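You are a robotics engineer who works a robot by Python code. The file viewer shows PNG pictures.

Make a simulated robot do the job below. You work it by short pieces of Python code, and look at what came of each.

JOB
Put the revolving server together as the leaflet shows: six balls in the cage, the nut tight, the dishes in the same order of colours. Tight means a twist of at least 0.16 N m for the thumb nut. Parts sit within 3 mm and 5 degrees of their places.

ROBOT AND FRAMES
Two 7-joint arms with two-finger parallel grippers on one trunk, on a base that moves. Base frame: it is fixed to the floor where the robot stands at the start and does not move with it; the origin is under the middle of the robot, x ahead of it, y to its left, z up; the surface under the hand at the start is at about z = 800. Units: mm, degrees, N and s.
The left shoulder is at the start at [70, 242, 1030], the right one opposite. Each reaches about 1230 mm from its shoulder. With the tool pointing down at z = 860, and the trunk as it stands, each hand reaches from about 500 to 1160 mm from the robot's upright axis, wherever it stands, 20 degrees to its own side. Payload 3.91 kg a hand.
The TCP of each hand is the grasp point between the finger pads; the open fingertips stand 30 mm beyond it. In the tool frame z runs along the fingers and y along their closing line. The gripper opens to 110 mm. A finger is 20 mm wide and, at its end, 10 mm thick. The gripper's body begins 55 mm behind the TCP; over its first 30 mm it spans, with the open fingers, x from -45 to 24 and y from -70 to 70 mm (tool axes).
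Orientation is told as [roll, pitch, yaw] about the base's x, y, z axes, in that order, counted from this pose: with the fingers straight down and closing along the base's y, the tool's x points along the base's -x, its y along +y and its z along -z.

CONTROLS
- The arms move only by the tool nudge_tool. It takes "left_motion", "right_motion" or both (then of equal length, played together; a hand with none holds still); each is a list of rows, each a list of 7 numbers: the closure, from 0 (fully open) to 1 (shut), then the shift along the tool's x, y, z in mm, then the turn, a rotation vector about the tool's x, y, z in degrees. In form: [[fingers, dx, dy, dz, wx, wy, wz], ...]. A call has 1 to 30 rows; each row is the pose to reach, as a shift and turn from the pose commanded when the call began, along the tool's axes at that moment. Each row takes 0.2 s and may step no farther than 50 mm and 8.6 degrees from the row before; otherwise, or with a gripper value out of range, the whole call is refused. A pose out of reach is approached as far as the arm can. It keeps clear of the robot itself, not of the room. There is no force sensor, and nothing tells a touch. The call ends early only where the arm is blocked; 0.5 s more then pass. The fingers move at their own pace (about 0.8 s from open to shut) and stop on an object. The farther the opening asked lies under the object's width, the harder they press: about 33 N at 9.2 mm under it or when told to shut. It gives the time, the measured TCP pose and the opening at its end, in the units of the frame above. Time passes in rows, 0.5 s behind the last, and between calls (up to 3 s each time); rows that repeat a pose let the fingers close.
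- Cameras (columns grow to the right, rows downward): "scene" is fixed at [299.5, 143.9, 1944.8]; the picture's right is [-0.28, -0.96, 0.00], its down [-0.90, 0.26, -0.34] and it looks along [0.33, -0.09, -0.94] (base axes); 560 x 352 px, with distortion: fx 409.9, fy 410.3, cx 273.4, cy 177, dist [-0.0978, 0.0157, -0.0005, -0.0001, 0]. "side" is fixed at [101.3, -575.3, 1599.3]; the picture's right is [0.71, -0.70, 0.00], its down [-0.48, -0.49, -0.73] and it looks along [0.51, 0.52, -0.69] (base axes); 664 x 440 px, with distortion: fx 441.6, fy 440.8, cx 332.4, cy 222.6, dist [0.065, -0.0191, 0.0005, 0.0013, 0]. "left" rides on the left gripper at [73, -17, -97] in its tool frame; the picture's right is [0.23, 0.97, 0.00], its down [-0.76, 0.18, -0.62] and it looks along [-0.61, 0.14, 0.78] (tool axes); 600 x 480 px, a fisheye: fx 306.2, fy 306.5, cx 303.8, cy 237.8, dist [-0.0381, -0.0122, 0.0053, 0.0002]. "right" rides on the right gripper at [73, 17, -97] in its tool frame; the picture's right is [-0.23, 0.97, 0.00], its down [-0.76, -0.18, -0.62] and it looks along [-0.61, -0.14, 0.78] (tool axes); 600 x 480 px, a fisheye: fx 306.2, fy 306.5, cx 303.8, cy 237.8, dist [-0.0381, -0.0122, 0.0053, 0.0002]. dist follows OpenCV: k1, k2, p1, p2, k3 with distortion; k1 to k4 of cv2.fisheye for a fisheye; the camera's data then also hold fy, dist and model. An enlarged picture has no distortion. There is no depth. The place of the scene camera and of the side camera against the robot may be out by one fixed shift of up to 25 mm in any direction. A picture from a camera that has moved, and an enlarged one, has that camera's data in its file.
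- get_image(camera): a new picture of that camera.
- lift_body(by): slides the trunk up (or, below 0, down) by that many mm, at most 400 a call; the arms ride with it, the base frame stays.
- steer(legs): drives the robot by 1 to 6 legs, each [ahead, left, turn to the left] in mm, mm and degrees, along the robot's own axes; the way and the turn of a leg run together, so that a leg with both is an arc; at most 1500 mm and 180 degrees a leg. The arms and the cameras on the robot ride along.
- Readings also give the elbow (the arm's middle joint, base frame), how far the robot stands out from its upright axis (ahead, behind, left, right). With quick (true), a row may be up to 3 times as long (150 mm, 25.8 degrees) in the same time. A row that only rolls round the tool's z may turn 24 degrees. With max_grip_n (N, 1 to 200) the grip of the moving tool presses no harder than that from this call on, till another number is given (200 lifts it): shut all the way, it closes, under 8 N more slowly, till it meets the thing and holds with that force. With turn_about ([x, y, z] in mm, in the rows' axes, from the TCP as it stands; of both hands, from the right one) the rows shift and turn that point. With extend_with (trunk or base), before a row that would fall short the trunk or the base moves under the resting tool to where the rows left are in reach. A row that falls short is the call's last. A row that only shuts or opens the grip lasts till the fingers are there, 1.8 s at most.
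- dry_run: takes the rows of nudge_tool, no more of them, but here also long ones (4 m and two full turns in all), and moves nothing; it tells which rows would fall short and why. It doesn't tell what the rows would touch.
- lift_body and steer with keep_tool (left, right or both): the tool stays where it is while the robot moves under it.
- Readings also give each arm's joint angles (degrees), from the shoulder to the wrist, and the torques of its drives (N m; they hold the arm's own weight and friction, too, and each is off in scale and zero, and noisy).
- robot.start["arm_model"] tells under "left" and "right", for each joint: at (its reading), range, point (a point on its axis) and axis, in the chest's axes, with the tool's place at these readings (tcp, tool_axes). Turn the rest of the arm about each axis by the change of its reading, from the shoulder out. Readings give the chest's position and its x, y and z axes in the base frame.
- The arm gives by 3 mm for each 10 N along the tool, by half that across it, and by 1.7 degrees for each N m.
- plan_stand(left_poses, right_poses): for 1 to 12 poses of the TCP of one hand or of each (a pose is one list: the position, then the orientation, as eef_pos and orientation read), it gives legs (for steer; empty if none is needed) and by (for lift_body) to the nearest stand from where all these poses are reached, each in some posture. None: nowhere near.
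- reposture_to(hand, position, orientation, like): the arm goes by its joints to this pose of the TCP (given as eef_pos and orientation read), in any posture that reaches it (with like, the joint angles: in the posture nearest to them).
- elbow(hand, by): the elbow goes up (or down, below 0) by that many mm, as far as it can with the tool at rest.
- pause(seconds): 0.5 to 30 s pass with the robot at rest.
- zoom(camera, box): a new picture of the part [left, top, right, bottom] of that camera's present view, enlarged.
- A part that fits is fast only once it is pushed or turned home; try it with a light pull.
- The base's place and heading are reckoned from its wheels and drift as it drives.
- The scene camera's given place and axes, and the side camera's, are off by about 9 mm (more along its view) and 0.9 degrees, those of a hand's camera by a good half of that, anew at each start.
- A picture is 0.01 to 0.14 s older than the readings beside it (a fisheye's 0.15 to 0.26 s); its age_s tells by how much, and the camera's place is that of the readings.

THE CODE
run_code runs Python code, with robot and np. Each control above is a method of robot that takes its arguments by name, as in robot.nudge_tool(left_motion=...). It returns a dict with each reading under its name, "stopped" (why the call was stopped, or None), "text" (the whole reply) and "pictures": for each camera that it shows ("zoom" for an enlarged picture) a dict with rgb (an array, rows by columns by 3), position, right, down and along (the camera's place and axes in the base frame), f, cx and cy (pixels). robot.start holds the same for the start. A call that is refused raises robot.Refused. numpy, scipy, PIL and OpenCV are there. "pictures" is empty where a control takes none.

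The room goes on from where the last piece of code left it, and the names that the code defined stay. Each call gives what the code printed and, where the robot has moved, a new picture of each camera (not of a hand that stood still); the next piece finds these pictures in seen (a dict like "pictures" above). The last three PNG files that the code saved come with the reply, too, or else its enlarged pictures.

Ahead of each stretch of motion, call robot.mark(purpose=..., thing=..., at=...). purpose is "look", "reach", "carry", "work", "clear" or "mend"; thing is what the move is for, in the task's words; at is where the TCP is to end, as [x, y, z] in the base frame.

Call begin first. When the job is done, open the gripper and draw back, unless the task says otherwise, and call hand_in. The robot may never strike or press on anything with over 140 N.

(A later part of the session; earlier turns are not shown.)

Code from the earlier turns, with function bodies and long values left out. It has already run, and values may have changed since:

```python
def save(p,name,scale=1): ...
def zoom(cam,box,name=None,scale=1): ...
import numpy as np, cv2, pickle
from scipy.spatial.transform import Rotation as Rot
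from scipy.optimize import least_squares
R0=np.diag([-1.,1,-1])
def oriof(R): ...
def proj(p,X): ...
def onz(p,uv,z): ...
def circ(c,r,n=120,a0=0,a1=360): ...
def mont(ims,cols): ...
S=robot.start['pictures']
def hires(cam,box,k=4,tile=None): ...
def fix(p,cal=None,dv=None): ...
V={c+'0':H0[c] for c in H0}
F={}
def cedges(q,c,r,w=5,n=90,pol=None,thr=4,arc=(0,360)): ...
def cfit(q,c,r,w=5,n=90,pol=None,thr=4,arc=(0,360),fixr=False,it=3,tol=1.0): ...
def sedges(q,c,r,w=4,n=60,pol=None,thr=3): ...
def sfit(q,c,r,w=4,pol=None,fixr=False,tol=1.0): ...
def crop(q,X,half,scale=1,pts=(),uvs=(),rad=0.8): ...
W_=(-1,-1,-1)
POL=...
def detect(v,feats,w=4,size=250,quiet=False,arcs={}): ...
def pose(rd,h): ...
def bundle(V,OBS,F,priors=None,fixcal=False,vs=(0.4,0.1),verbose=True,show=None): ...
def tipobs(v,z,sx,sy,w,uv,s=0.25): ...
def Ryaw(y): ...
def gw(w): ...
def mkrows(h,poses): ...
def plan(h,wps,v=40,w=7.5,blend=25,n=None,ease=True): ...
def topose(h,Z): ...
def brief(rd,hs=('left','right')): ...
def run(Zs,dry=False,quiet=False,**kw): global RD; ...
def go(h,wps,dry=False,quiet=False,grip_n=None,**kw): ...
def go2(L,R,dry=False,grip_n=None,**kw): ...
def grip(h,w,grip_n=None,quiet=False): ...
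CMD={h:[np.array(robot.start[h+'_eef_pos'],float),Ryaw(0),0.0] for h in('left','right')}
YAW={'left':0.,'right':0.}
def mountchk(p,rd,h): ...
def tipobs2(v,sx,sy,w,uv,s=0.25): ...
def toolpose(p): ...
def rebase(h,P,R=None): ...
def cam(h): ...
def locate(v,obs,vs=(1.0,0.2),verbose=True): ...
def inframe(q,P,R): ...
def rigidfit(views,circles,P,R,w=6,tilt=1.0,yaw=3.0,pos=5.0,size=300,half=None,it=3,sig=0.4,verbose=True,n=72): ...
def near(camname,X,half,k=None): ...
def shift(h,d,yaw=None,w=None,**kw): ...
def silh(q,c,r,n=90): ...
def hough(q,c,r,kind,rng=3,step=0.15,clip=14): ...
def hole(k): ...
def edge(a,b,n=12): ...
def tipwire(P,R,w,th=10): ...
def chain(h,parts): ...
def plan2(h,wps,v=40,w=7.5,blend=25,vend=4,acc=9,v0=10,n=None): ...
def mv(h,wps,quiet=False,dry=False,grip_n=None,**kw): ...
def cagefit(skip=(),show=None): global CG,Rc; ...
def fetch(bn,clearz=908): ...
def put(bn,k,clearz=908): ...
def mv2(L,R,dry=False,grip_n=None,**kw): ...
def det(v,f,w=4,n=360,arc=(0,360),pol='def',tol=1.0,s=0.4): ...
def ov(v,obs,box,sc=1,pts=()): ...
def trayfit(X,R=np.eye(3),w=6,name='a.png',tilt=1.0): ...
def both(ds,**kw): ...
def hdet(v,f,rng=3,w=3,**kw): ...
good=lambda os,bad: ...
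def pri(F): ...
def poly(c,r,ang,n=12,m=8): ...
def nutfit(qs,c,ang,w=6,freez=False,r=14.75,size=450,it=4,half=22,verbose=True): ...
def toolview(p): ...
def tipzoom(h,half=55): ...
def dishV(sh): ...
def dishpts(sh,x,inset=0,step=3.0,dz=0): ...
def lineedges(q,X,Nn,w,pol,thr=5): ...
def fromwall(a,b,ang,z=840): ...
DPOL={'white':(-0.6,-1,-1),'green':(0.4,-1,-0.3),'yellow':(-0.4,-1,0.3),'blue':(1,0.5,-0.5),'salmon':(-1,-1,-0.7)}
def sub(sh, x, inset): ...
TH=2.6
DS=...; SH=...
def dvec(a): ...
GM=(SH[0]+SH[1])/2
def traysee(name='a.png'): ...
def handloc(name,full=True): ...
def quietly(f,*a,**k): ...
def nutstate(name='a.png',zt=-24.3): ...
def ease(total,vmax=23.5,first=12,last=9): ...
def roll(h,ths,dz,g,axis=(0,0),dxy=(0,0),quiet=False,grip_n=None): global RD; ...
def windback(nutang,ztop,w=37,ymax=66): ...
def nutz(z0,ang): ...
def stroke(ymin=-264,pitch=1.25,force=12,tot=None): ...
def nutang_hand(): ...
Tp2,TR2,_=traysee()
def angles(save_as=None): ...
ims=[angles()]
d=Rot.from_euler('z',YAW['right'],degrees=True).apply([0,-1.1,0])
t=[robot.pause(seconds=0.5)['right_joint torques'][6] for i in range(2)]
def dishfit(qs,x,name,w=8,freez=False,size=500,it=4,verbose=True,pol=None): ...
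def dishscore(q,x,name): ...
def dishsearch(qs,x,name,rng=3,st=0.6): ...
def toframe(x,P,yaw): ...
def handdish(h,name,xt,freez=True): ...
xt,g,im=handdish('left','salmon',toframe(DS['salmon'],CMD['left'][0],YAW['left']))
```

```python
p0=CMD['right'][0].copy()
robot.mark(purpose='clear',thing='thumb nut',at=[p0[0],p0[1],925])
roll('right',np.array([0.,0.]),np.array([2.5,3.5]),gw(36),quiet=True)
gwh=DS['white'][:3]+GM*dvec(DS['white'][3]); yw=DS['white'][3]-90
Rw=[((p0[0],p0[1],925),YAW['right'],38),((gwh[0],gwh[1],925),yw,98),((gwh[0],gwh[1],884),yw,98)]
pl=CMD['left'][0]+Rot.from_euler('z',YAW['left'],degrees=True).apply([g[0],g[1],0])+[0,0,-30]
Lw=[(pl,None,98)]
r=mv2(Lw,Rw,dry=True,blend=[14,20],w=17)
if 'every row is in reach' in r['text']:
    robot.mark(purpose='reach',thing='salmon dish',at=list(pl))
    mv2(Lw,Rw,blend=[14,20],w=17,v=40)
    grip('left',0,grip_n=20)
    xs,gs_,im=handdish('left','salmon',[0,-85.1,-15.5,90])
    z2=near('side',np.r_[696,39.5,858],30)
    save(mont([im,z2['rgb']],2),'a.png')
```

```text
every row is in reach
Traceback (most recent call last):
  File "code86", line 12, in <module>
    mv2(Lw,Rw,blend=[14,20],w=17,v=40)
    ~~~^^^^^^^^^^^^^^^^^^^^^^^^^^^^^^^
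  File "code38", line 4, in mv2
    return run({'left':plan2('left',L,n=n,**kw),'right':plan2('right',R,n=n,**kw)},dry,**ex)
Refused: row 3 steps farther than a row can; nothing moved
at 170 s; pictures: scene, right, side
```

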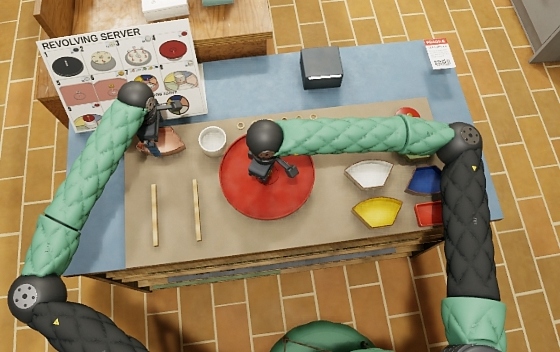

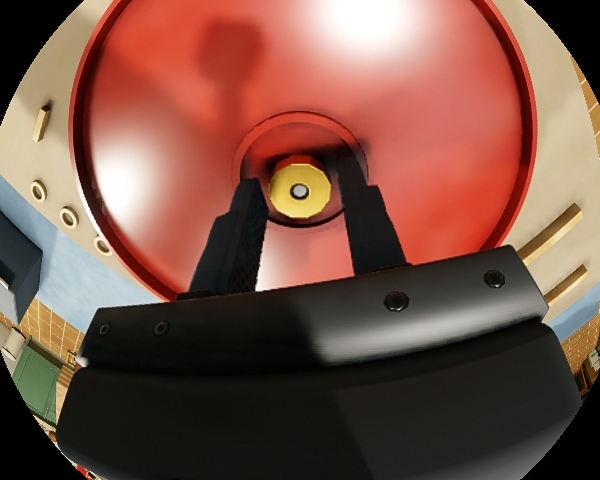

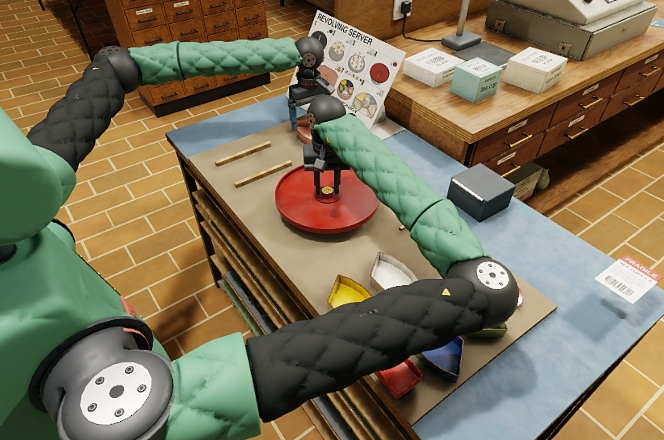

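```python
angles()
mv2(Lw,Rw,blend=[14,20],w=8.3,v=40)
grip('left',0,grip_n=20)
xs,gs_,im=handdish('left','salmon',[0,-85.1,-15.5,90])
z2=near('side',np.r_[696,39.5,858],30)
save(mont([im,z2['rgb']],2),'a.png')
```

```text
yaw 48.6  spindle abs 11.5 (mod 22.5, amp 0.022)  nut rel -14.2 abs 4.4 (mod 30)  axis in tool [-0.33 -0.24]
left t 176.5 pos [889.8 315.5 856.2] ori [0.2, 0.1, 76.5] w 98.7 err [1.24 0.67 1.2 ]
    q [94.7, 45.9, -93.0, 85.6, 93.0, -90.4, 116.2] tq [47.92, 0.15, 21.01, -3.83, 0.32, -0.04, -0.28]
right t 176.5 pos [ 620.2 -247.   884.3] ori [-0.3, -0.1, -98.6] w 98.1 err [1.33 0.58 0.3 ]
    q [87.9, 58.8, -79.6, 125.3, -86.2, 97.6, -14.7] tq [37.74, 0.02, 13.16, -2.64, 0.29, 0.07, -0.3]
left t 177.8 pos [889.5 315.4 855.7] ori [0.1, 0.1, 76.4] w 85.5 err [0.94 0.57 0.7 ]
    q [94.6, 45.9, -93.0, 85.7, 92.9, -90.2, 116.2] tq [45.96, -0.59, 20.1, -3.27, 0.32, 0.14, -0.15]
salmon [  0.17 -85.31 -16.14  90.04] med 0.40 inl 70 / 76
  grasp centre in tool [  0.11  -0.15 -16.14] angle 90.04045561922095
at 178 s; pictures: scene, right, left, side, a.png
```

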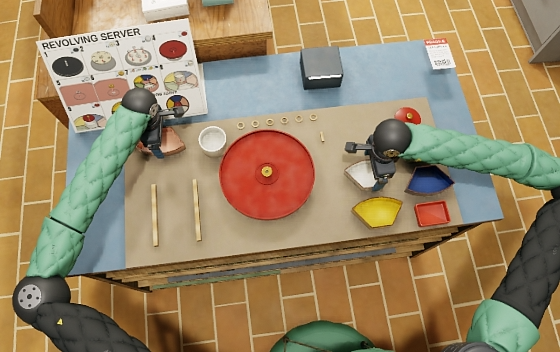

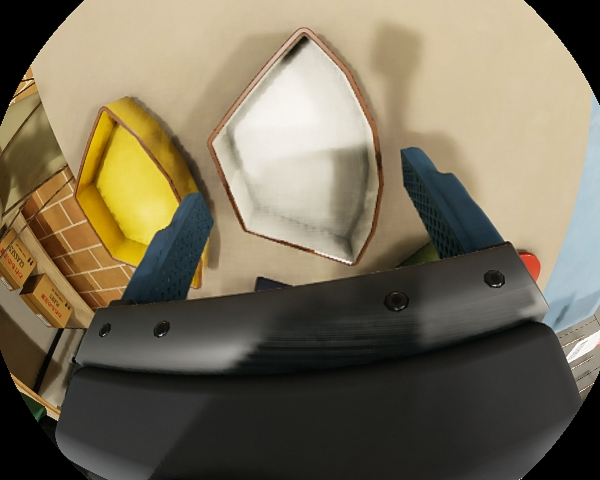

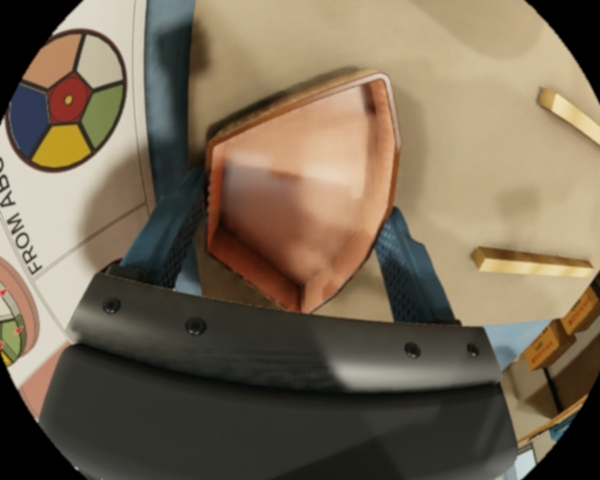

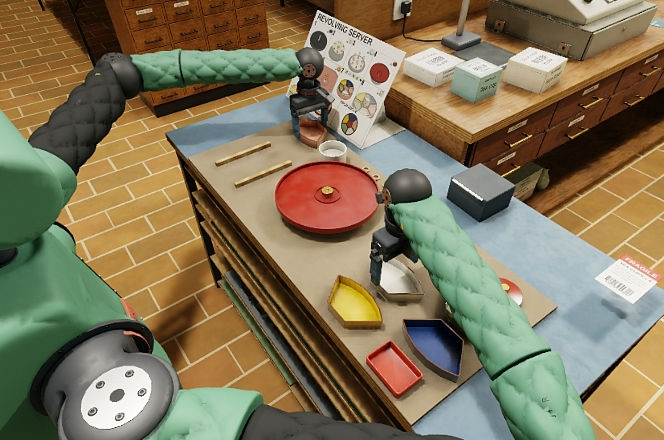

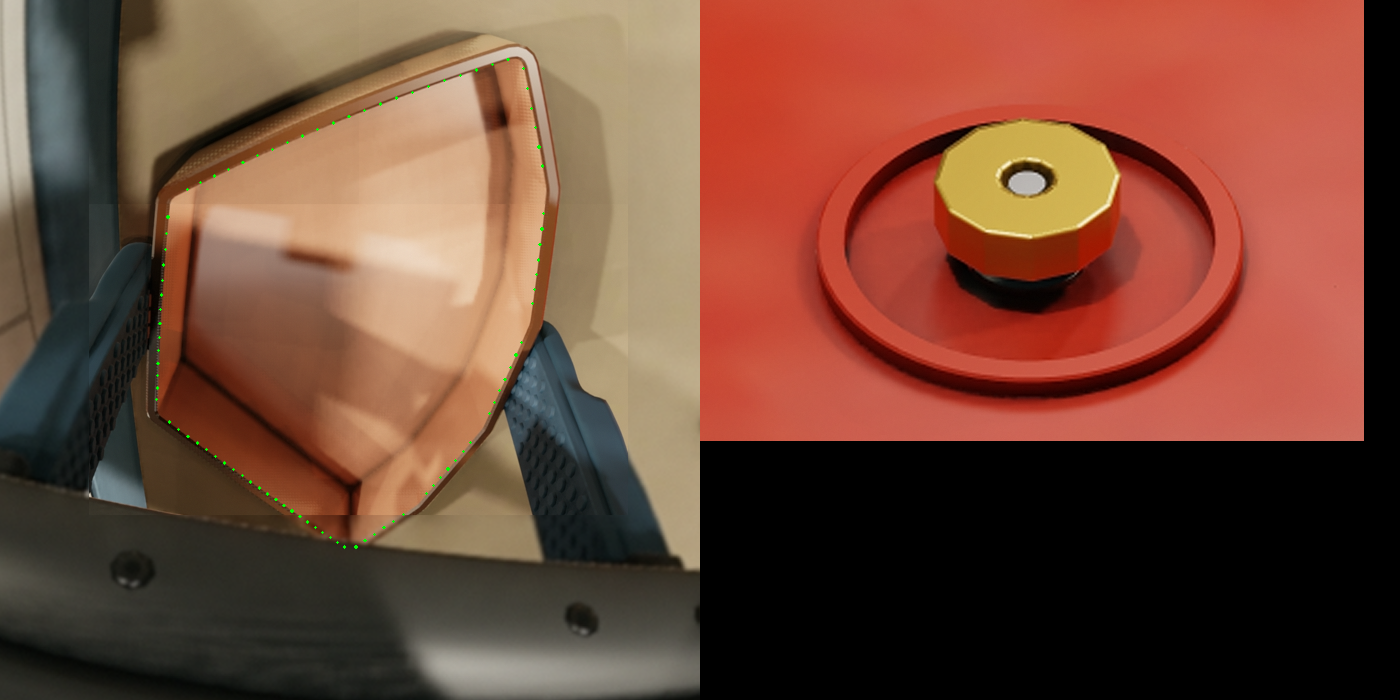

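```python
Tp=Tp2.copy(); Tp,TR,_=traysee()
def settray():
    F['tray2I']=np.r_[Tp[:2],Tp[2]+10,131]; F['tray2O']=np.r_[Tp[:2],Tp[2]+10,135]; F['ring2']=np.r_[Tp[:2],Tp[2]+4,30]
settray()
DH=27.5; RO=0.8
def target(th): return np.r_[Tp[:2]+RO*dvec(th)[:2],Tp[2]+DH,th]
def toolfor(xd,xt):
    """tool place and yaw that put the held dish (xt in the tool frame) at xd"""
    yaw=xd[3]-xt[3]; return xd[:3]-Rot.from_euler('z',yaw,degrees=True).apply(xt[:3]),yaw
TH0={'salmon':136.,'white':64.,'green':-8.,'yellow':-80.,'blue':-152.}
P,y=toolfor(target(136),xs); print(P,y)
p0=CMD['left'][0].copy()
Lw=[((p0[0],p0[1],922),YAW['left'],None),((P[0],P[1],922),y,None),(P+[0,0,14],y,None)]
r=mv('left',Lw,dry=True,blend=[14,10])
if 'every row is in reach' in r['text']:
    robot.mark(purpose='carry',thing='salmon dish',at=list(P))
    mv('left',Lw,blend=[14,10],v=36,vend=3,v0=6)
    c=P+[0,0,-2]; z1=near('scene',c,85); z2=near('side',c,75)
    xd=dishsearch([fix(z1),fix(z2)],target(136)+[0,0,14,0],'salmon')
    xd,ims=dishfit([fix(z1),fix(z2)],xd,'salmon',freez=True,size=700); save(mont(ims,2),'a.png'); print('off',xd-target(136))
```

```text
inliers 210 / 223 rms 0.18
  inliers 150 / 154 rms 0.19
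  inliers 117 / 118 rms 0.29
P [696.02  39.46 849.5 ] rot [0.01 0.06 0.  ]
[634.    99.2  893.14] 45.959544380779036
every row is in reach
left t 181.5 pos [636.3  98.9 907.5] ori [0.0, -0.1, 45.8] w 85.5 err [ 2.3  -0.3   0.36]
    q [98.3, 42.6, -89.8, 120.8, 97.6, -91.8, 124.2] tq [40.17, -0.07, 19.29, -5.79, 0.27, -0.08, -0.21]
salmon [696.01  39.26 890.21 135.8 ] med 0.24 inl 118 / 127
off [ 0.56 -0.75 13.21 -0.2 ]
at 182 s; pictures: scene, left, side, a.png
```

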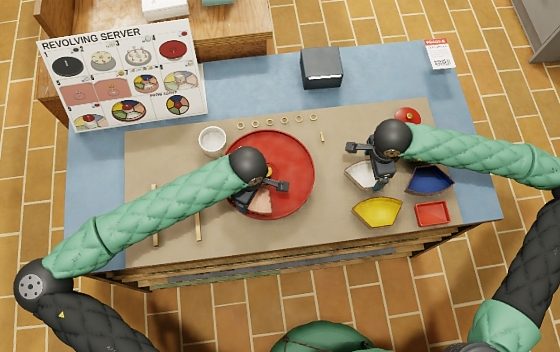

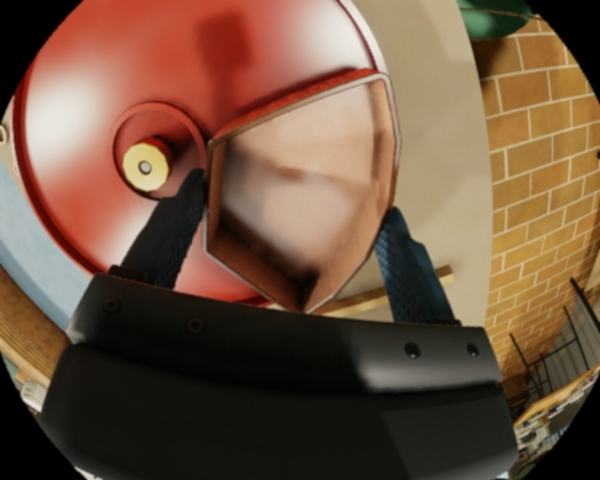

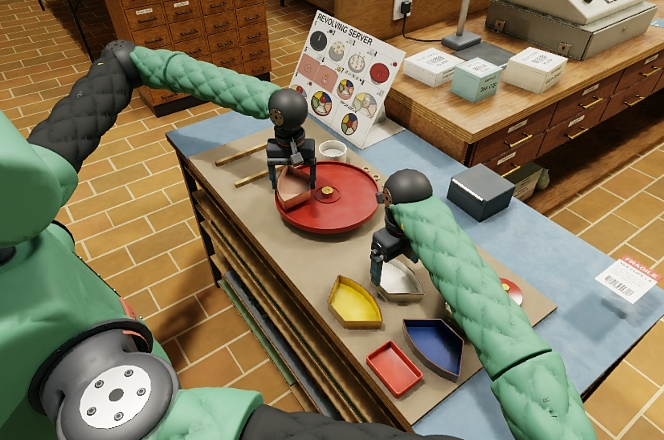

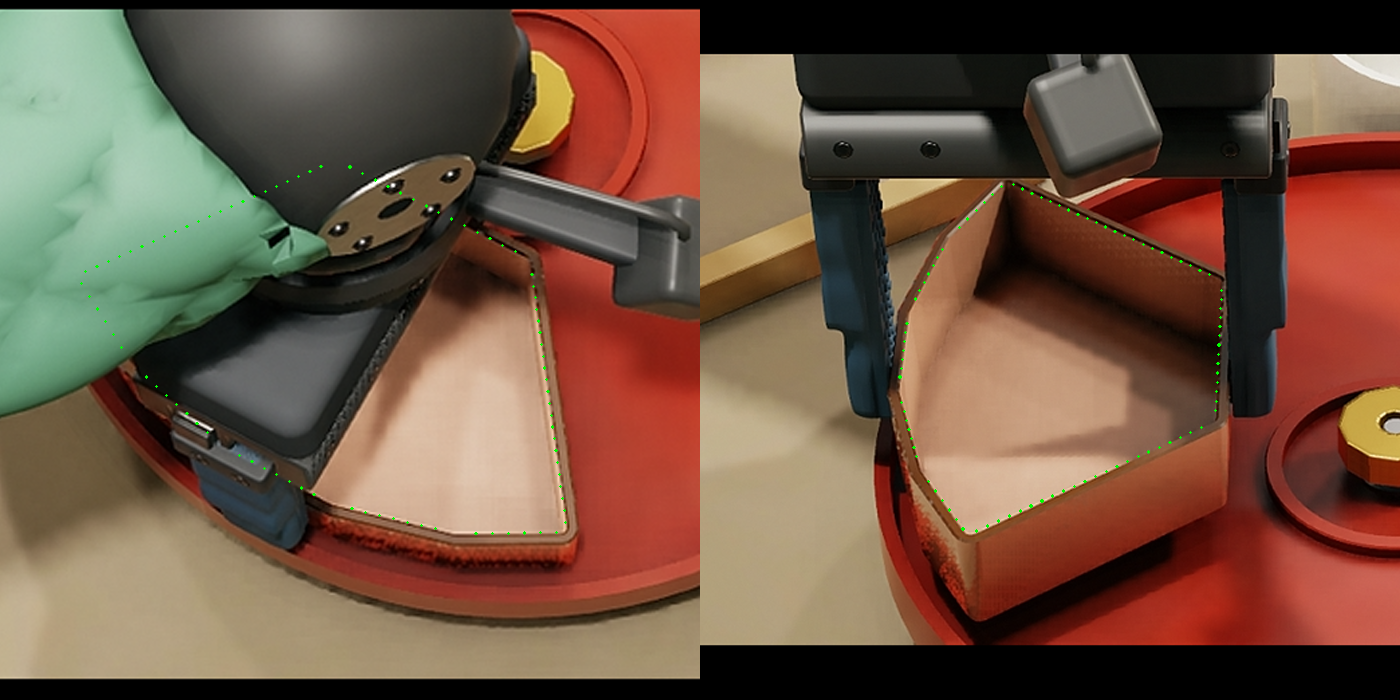

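```python
def setdown(h,xd,xt_,extra=0.2,gain=0.9):
    g_now=xd[:3]+GM*dvec(xd[3]); g_to=xt_[:3]+GM*dvec(xt_[3]); d=g_to-g_now; dy=(xt_[3]-xd[3]+180)%360-180
    p0=CMD[h][0].copy(); dxy=np.r_[d[:2]*gain,0]; print('correction',d,dy)
    return mv(h,[(p0+dxy+[0,0,-1.5],YAW[h]+dy,None),(p0+dxy+[0,0,d[2]-extra],None,None)],v=5,v0=2.5,acc=2,vend=1.5,blend=1)
def seedish(name,x0,show='a.png',freez=True,rng=3):
    c=x0[:3]+GM*dvec(x0[3]); z1=near('scene',c,85); z2=near('side',c,75); qs=[fix(z1),fix(z2)]
    xd=dishsearch(qs,np.array(x0,float),name,rng); xd,ims=dishfit(qs,xd,name,freez=freez,size=700)
    if show: save(mont(ims,2),show)
    return xd
setdown('left',xd,target(136))
xd=seedish('salmon',target(136)); print('off',xd-target(136))
```

```text
correction [ -0.77   0.54 -13.21] 0.2014770872624183
left t 183.6 pos [634.9 100.2 893.1] ori [0.0, -0.1, 45.8] w 85.5 err [ 1.59  0.52 -0.63]
    q [97.4, 42.8, -90.3, 121.2, 96.5, -91.2, 124.4] tq [40.84, -0.29, 19.58, -5.34, 0.16, -0.17, -0.17]
salmon [694.45  40.73 877.39 135.85] med 0.23 inl 111 / 120
off [-0.99  0.71  0.39 -0.15]
at 184 s; pictures: scene, left, side, a.png
```

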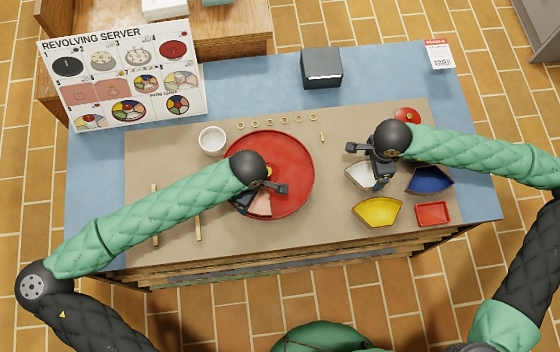

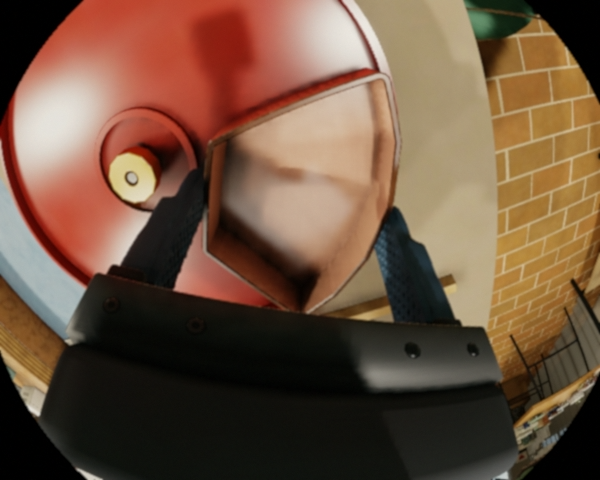

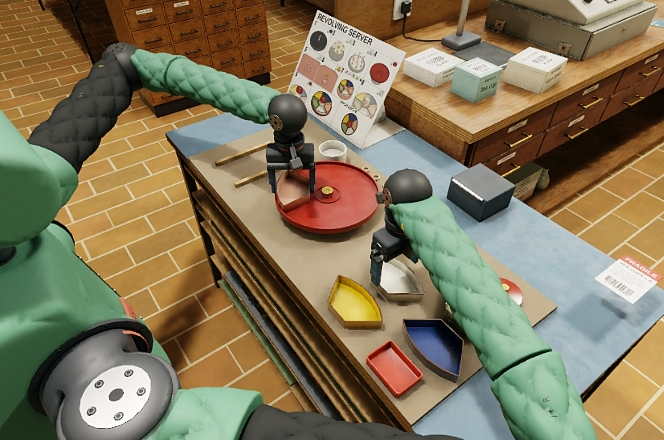

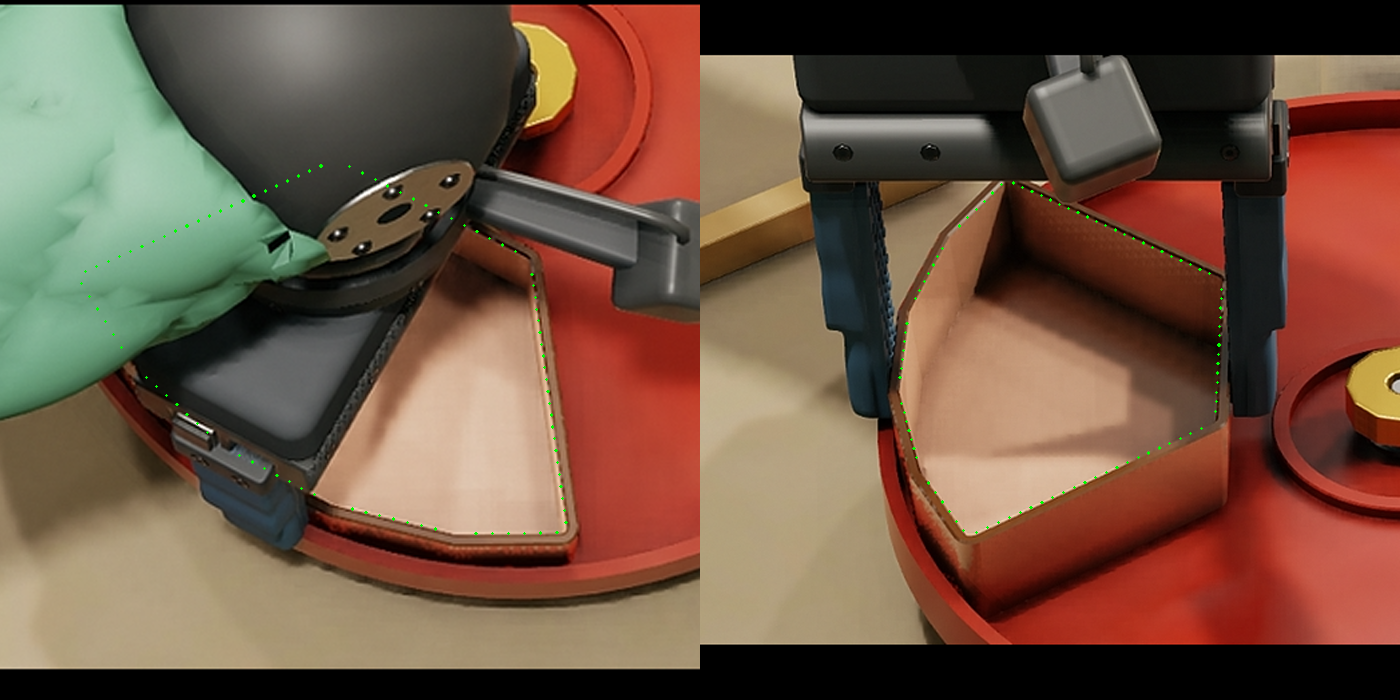

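```python
RO=0.7
mv('left',[(CMD['left'][0]-0.7*dvec(136)+[0,0,-0.2],None,None)],v=1,v0=1,acc=1,vend=1)
xd=seedish('salmon',target(136)); print('off',xd-target(136))
```

```text
left t 184.1 pos [635.3  99.7 894.5] ori [0.0, -0.1, 45.8] w 85.5 err [1.48 0.51 0.97]
    q [97.4, 42.6, -90.2, 121.0, 96.6, -91.2, 124.4] tq [39.84, -0.02, 19.99, -5.11, 0.23, -0.16, -0.07]
salmon [695.51  39.47 877.83 135.81] med 0.23 inl 112 / 120
off [-0.01 -0.48  0.83 -0.19]
at 184 s; pictures: scene, side, a.png
```

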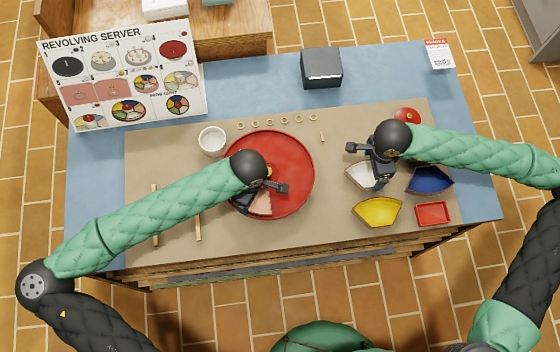

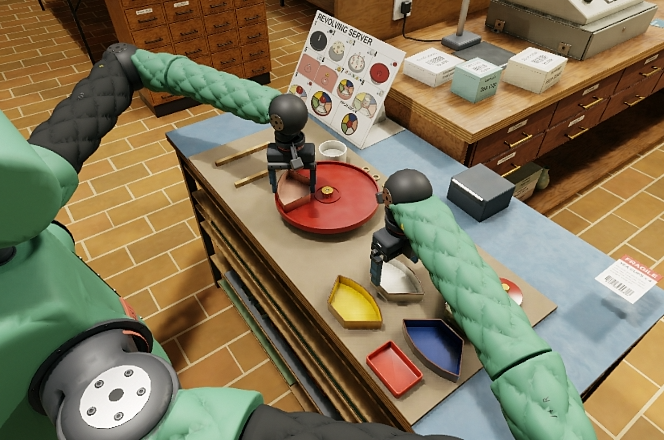

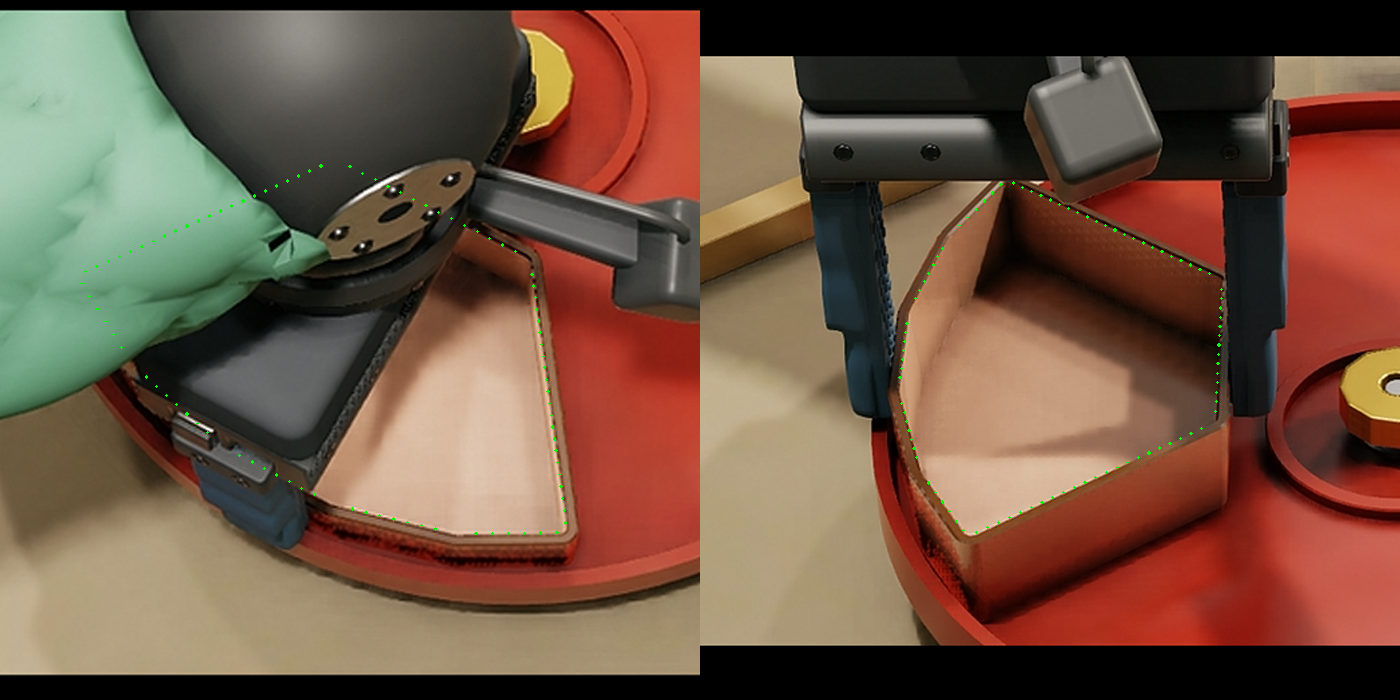

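```python
xt,g,im=handdish('right','white',toframe(DS['white'],CMD['right'][0],YAW['right']))
p0=CMD['left'][0].copy()
robot.mark(purpose='clear',thing='salmon dish',at=[790,335,935])
run({'left':np.array([np.r_[p0+[0,0,-0.8],YAW['left'],1.0]])},quiet=True)
grip('left',97,quiet=True)
def grasp_at(h,xt,g): 
    return CMD[h][0]+Rot.from_euler('z',YAW[h],degrees=True).apply([g[0]*0.8,g[1]*0.8,0])+[0,0,g[2]+15.6], YAW[h]+(xt[3]+45)%90-45
pr,yr=grasp_at('right',xt,g); print(pr,yr)
robot.mark(purpose='reach',thing='white dish',at=list(pr))
mv2([((p0[0],p0[1],935),None,97),((790,335,935),46,97)],[(pr,yr,97)],blend=14,v=40)
grip('right',0,grip_n=20)
xw,g,im=handdish('right','white',[0,-85.1,-15.6,90]); save(im,'b.png')
Tp,TR,_=traysee(); settray()
PL_={}; PL_['salmon']=seedish('salmon',target(136))
def report(name,x):
    v=x[:2]-Tp[:2]; print(name,'angle %.2f radial %.2f side %.2f height %.2f'%(x[3],v@dvec(x[3])[:2],v@dvec(x[3]+90)[:2],x[2]-Tp[2]))
report('salmon',PL_['salmon'])
```

```text
white [ -0.44 -85.66 -45.36  90.08] med 0.18 inl 83 / 83
  grasp centre in tool [ -0.56  -0.5  -45.36] angle 90.08023838164678
[ 618.54 -247.08  854.24] -98.355655325283
left t 188.7 pos [789.9 336.2 934.3] ori [0.1, 0.2, 46.3] w 97.3 err [-0.1  1.2 -0.7]
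    q [99.4, 54.8, -90.0, 100.1, 96.3, -96.4, 91.8] tq [39.92, -2.79, 21.06, -4.43, 0.17, 0.01, -0.11]
right t 188.7 pos [ 621.  -247.2  855.4] ori [-0.3, -0.1, -98.6] w 98.1 err [ 2.46 -0.12  1.16]
    q [85.8, 59.1, -80.6, 125.7, -88.7, 96.0, -14.9] tq [37.96, 0.22, 13.32, -1.71, 0.32, 0.05, -0.28]
right t 190.0 pos [ 621.4 -247.2  855.6] ori [0.1, -0.1, -98.6] w 85.6 err [ 2.86 -0.12  1.36]
    q [85.2, 59.1, -80.8, 125.8, -89.6, 95.4, -15.0] tq [37.43, 0.83, 12.65, -1.66, 0.11, 0.29, -0.27]
white [ -0.31 -85.23 -16.6   89.96] med 0.09 inl 78 / 78
  grasp centre in tool [ -0.25  -0.07 -16.6 ] angle 89.9636223732283
  inliers 220 / 231 rms 0.20
  inliers 140 / 146 rms 0.24
  inliers 117 / 117 rms 0.31
P [696.02  39.44 849.48] rot [-0.05 -0.    0.  ]
salmon [695.53  40.17 876.85 136.4 ] med 0.19 inl 172 / 181
salmon angle 136.40 radial 0.86 side -0.19 height 27.37
at 190 s; pictures: scene, right, left, side, b.png, a.png
```

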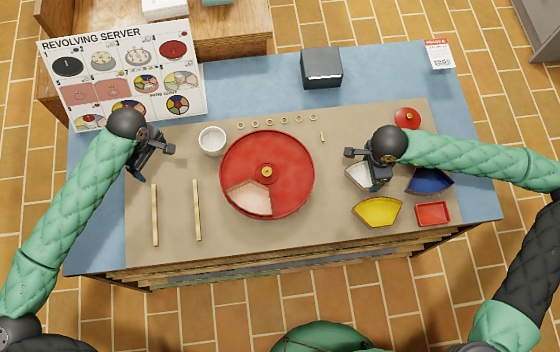

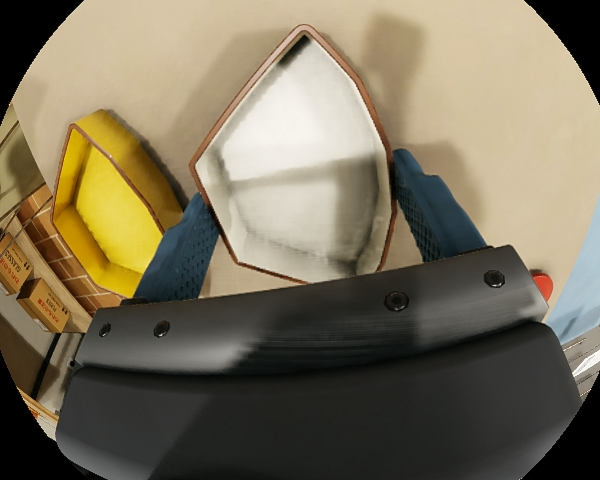

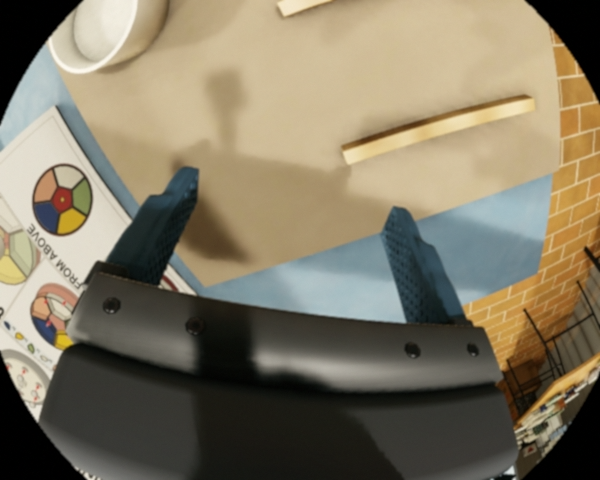

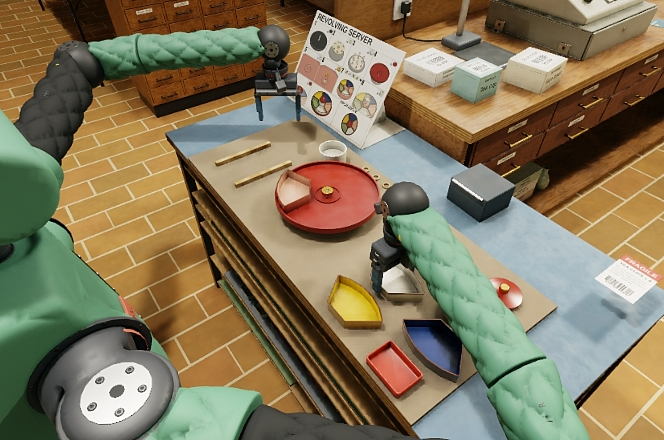

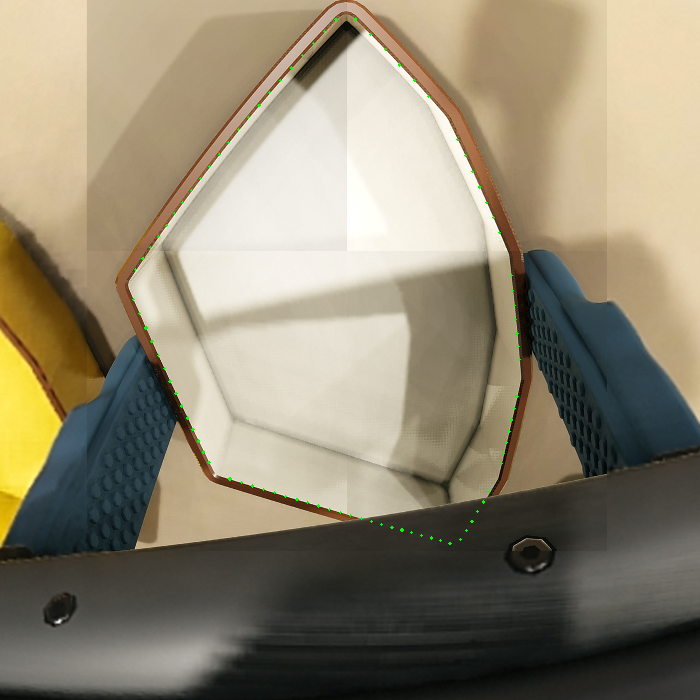

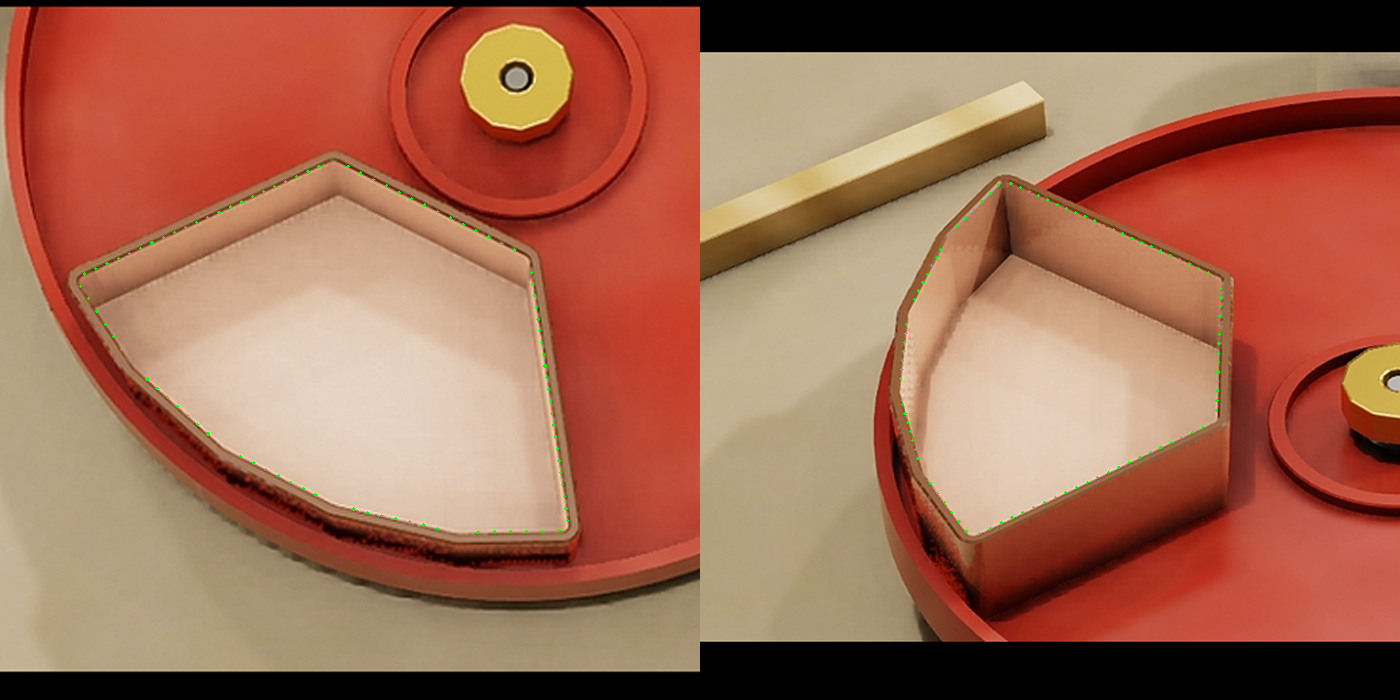

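```python
def handworld(h,placed,box=[0,0,600,300],show=None):
    """tool pose from the hand camera, against the tray's circles and the dishes already placed"""
    p=hires(h,box,tile=(150,150)); vs=np.array([1.2]*3+[0.12]*3); x=np.zeros(6)
    cs=[('ring2',120),('tray2O',360),('tray2I',360)]
    # coarse search of the shift
    def score(q):
        s=sum(dishscore(q,xx,k) for k,xx in placed.items())
        for f,n in cs[:1]:
            g=F[f]; gg=lambda r:cv2.remap(p['fl'],*[proj(q,circ(g[:3],r,60))[None,:,k].astype(np.float32) for k in(0,1)],cv2.INTER_LINEAR)[0][:,0]
            s+=np.clip(gg(g[3]+0.4)-gg(g[3]-0.4),-10,40).mean()
        return s
    p['fl']=cv2.GaussianBlur(p['rgb'].astype(np.float32),(0,0),0.8); a=np.arange(-2.4,2.5,0.4)
    x[:2]=max((score(fix(p,None,np.r_[dx,dy,0,0,0,0])),dx,dy) for dx in a for dy in a)[1:]
    for it,w in enumerate((7,5,3,3)):
        q=fix(p,None,x); E=[]
        for k,xx in placed.items():
            X,Nn=sub(SH,xx,TH); u,N,ok=lineedges(q,X,Nn,w,DPOL[k],12); E.append((X[ok],u[ok],N[ok]))
        for f,n in cs:
            g=F[f]; X=circ(g[:3],g[3],n); Nn=(X-g[:3])/g[3]; u,N,ok=lineedges(q,X,Nn,w,POL[f],12); E.append((X[ok],u[ok],N[ok]))
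        X,u,N=[np.vstack([e[k] for e in E]) for k in range(3)]
        f=lambda x:np.r_[np.sum((proj(fix(p,None,x),X)-u)*N,1),2*x/vs]
        s=least_squares(f,x,loss='cauchy',f_scale=2.0 if it<2 else 0.8); x=s.x
    p['dv']=x; P,R=toolpose(p); e=s.fun[:-6]; k=np.abs(e)<1.2
    print('dv',x,'inl',int(k.sum()),'/',len(k),'tool',P,oriof(R),'cmd',CMD[h][0],YAW[h])
    if show:
        V['tmp']=p; save(ov('tmp',[(0,0,0,u[k])],box,0.6),show)
    return P,R,p
def heldworld(P,R,xt):
    M=R@R0.T; g=P+M@(xt[:3]+GM*dvec(xt[3])); d=M@dvec(xt[3]); a=np.degrees(np.arctan2(d[1],d[0])); return np.r_[g-GM*dvec(a),a]
def goff(xd,xt_):
    d=(xd[:3]+GM*dvec(xd[3]))-(xt_[:3]+GM*dvec(xt_[3])); print('off radial %.2f side %.2f z %.2f angle %.2f'%(d@dvec(xt_[3]),d@dvec(xt_[3]+90),d[2],(xd[3]-xt_[3]+180)%360-180)); return d
def pattern():
    o=[]
    for k,x in PL_.items():
        g=x[:2]+GM*dvec(x[3])[:2]-Tp[:2]; o.append((np.degrees(np.arctan2(g[1],g[0]))-TH0[k]+180)%360-180)
    return np.mean(o)
def carry(name,xt,hover=31):
    tg=target(TH0[name]+pattern()); P,y=toolfor(tg,xt); y=YAW['right']+(y-YAW['right']+180)%360-180; P=P-OFFR
    p0=CMD['right'][0].copy()
    Rw=[((p0[0],p0[1],934),YAW['right'],None),((P[0],P[1],934),y,None),(P+[0,0,hover],y,None)]
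    r=mv('right',Rw,dry=True,blend=[22,6],w=8)
    if 'every row is in reach' not in r['text']: return None
    robot.mark(purpose='carry',thing=name+' dish',at=list(P))
    mv('right',Rw,blend=[22,6],v=36,vend=3,v0=6,w=8)
    return tg
OFFR=np.array([0.6,-0.4,0.5])
tg=carry('white',xw)
P,R,pv=handworld('right',PL_,show='b.png')
xw2,ims=dishfit([toolview(pv)],xw,'white',freez=True)
xd=heldworld(P,R,xw2); goff(xd,tg)
xd2=seedish('white',xd,rng=1); goff(xd2,tg)
```

```text
every row is in reach
right t 194.4 pos [734.4 117.6 924.4] ori [0.0, 0.1, -25.8] w 85.6 err [1.46 0.45 0.32]
    q [91.4, 16.8, -80.7, 96.2, -88.1, 99.1, -74.6] tq [54.14, -1.33, 16.0, -1.84, 0.4, -0.01, -0.37]
dv [-1.49  1.14  0.91 -0.02  0.   -0.04] inl 370 / 386 tool [732.97 118.62 924.34] [  0.02   0.16 -25.69] cmd [732.94 117.15 924.08] -25.685927334946484
white [ -0.39 -85.24 -16.59  89.95] med 0.08 inl 78 / 78
off radial 1.44 side 1.43 z 30.77 angle -0.02
white [695.58  40.49 907.85  63.92] med 0.23 inl 97 / 112
off radial 0.05 side 0.33 z 30.87 angle -0.36
at 194 s; pictures: scene, right, side, b.png, a.png
```

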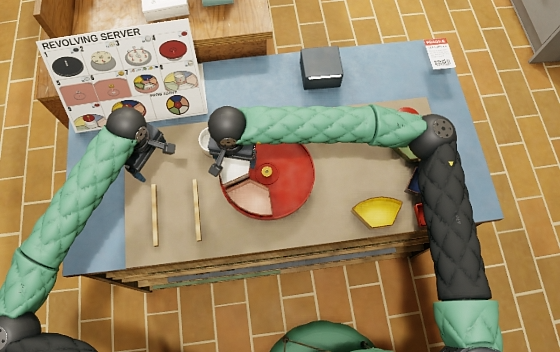

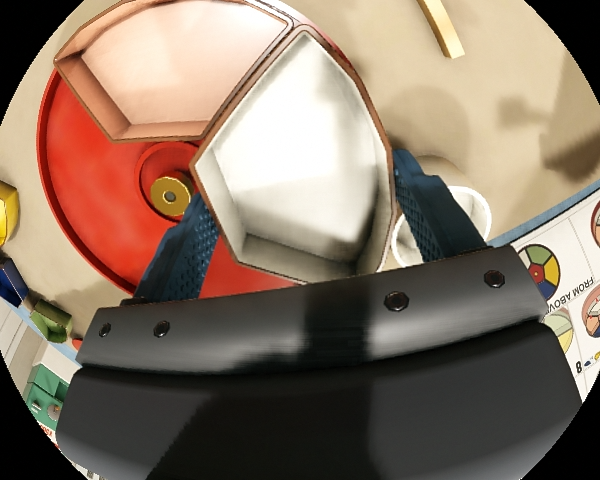

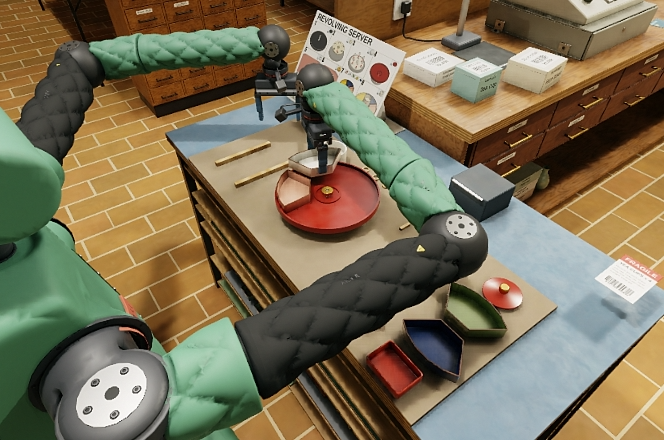

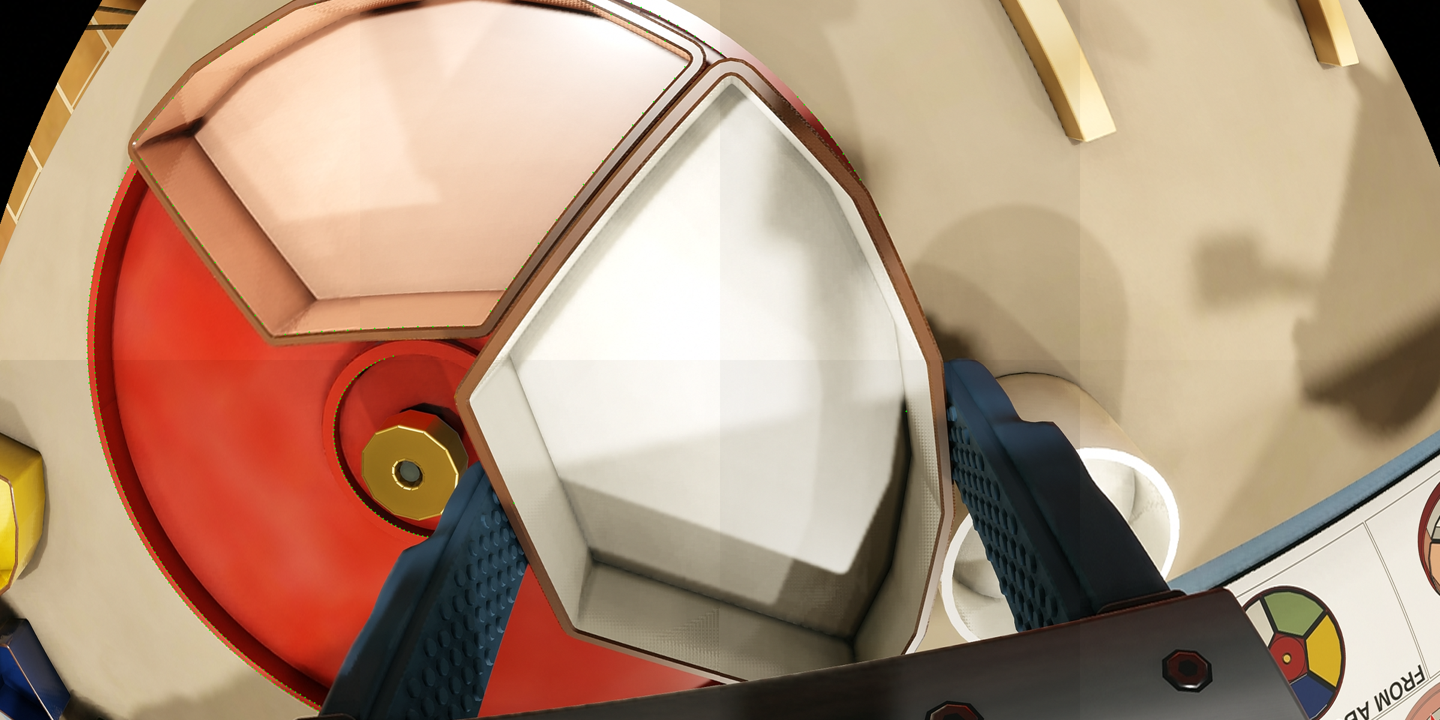

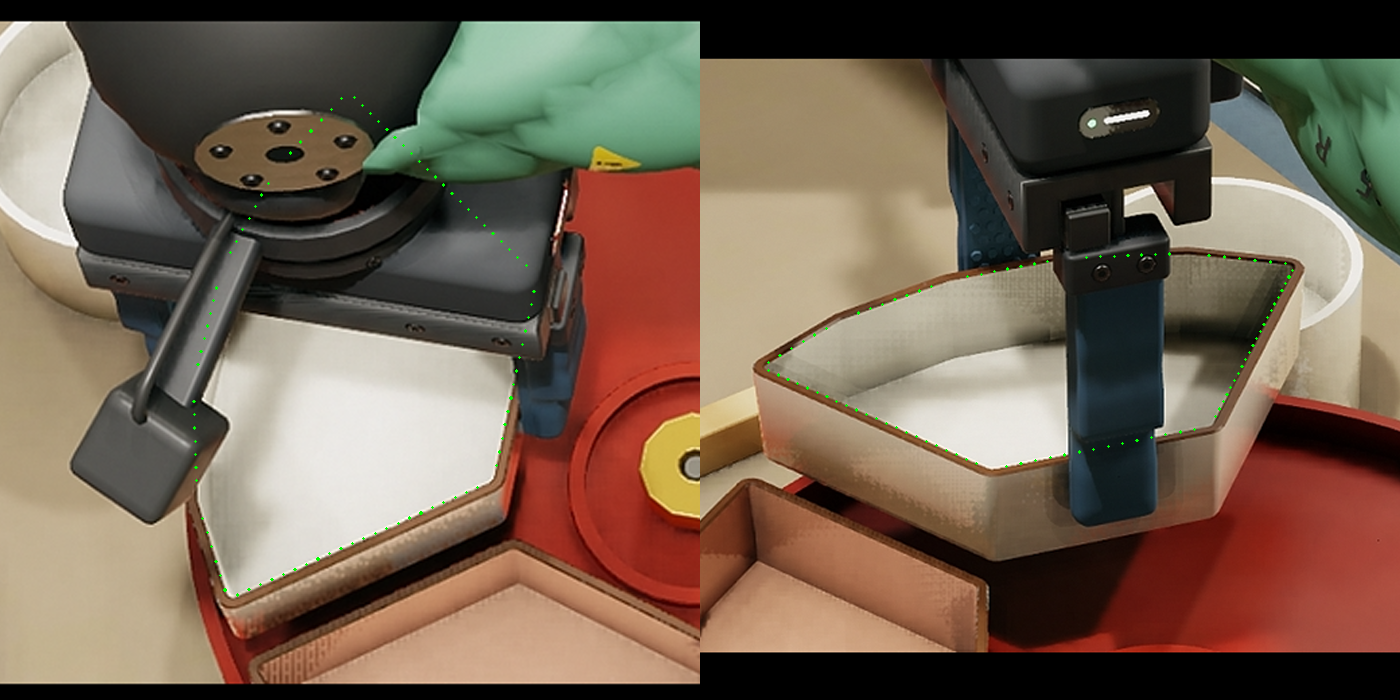

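```python
q=fix(pv); nc=np.array([695.9,39.45,866.1])
ims=[crop(q,nc,40,600,pts=[poly(nc,14.75,4.4)[0],circ(nc-[0,0,0.9],2.95,30),circ(F['ring2'][:3],30,90)],rad=1.2),
crop(q,F['cupO'][:3],50,600,pts=[circ(F['cupO'][:3],40,90)],rad=1.2),
crop(q,PL_['salmon'][:3]+70*dvec(110),60,600,pts=[sub(SH,PL_['salmon'],TH)[0],sub(SH,xd,TH)[0]],rad=1.2)]
c=PL_['salmon'][:3]+70*dvec(100); z1=near('scene',c,55); z2=near('side',c+[0,0,10],50)
for z in(z1,z2): ims.append(crop(fix(z),c+[0,0,12],55,600,pts=[sub(SH,PL_['salmon'],TH)[0],sub(SH,xd,TH)[0],sub(SH,xd2,TH)[0]],rad=1.2))
save(mont(ims,3),'a.png'); print(xd,xd2)
```

```text
[695.63  42.   907.75  64.26] [695.58  40.49 907.85  63.92]
at 194 s; pictures: a.png
```

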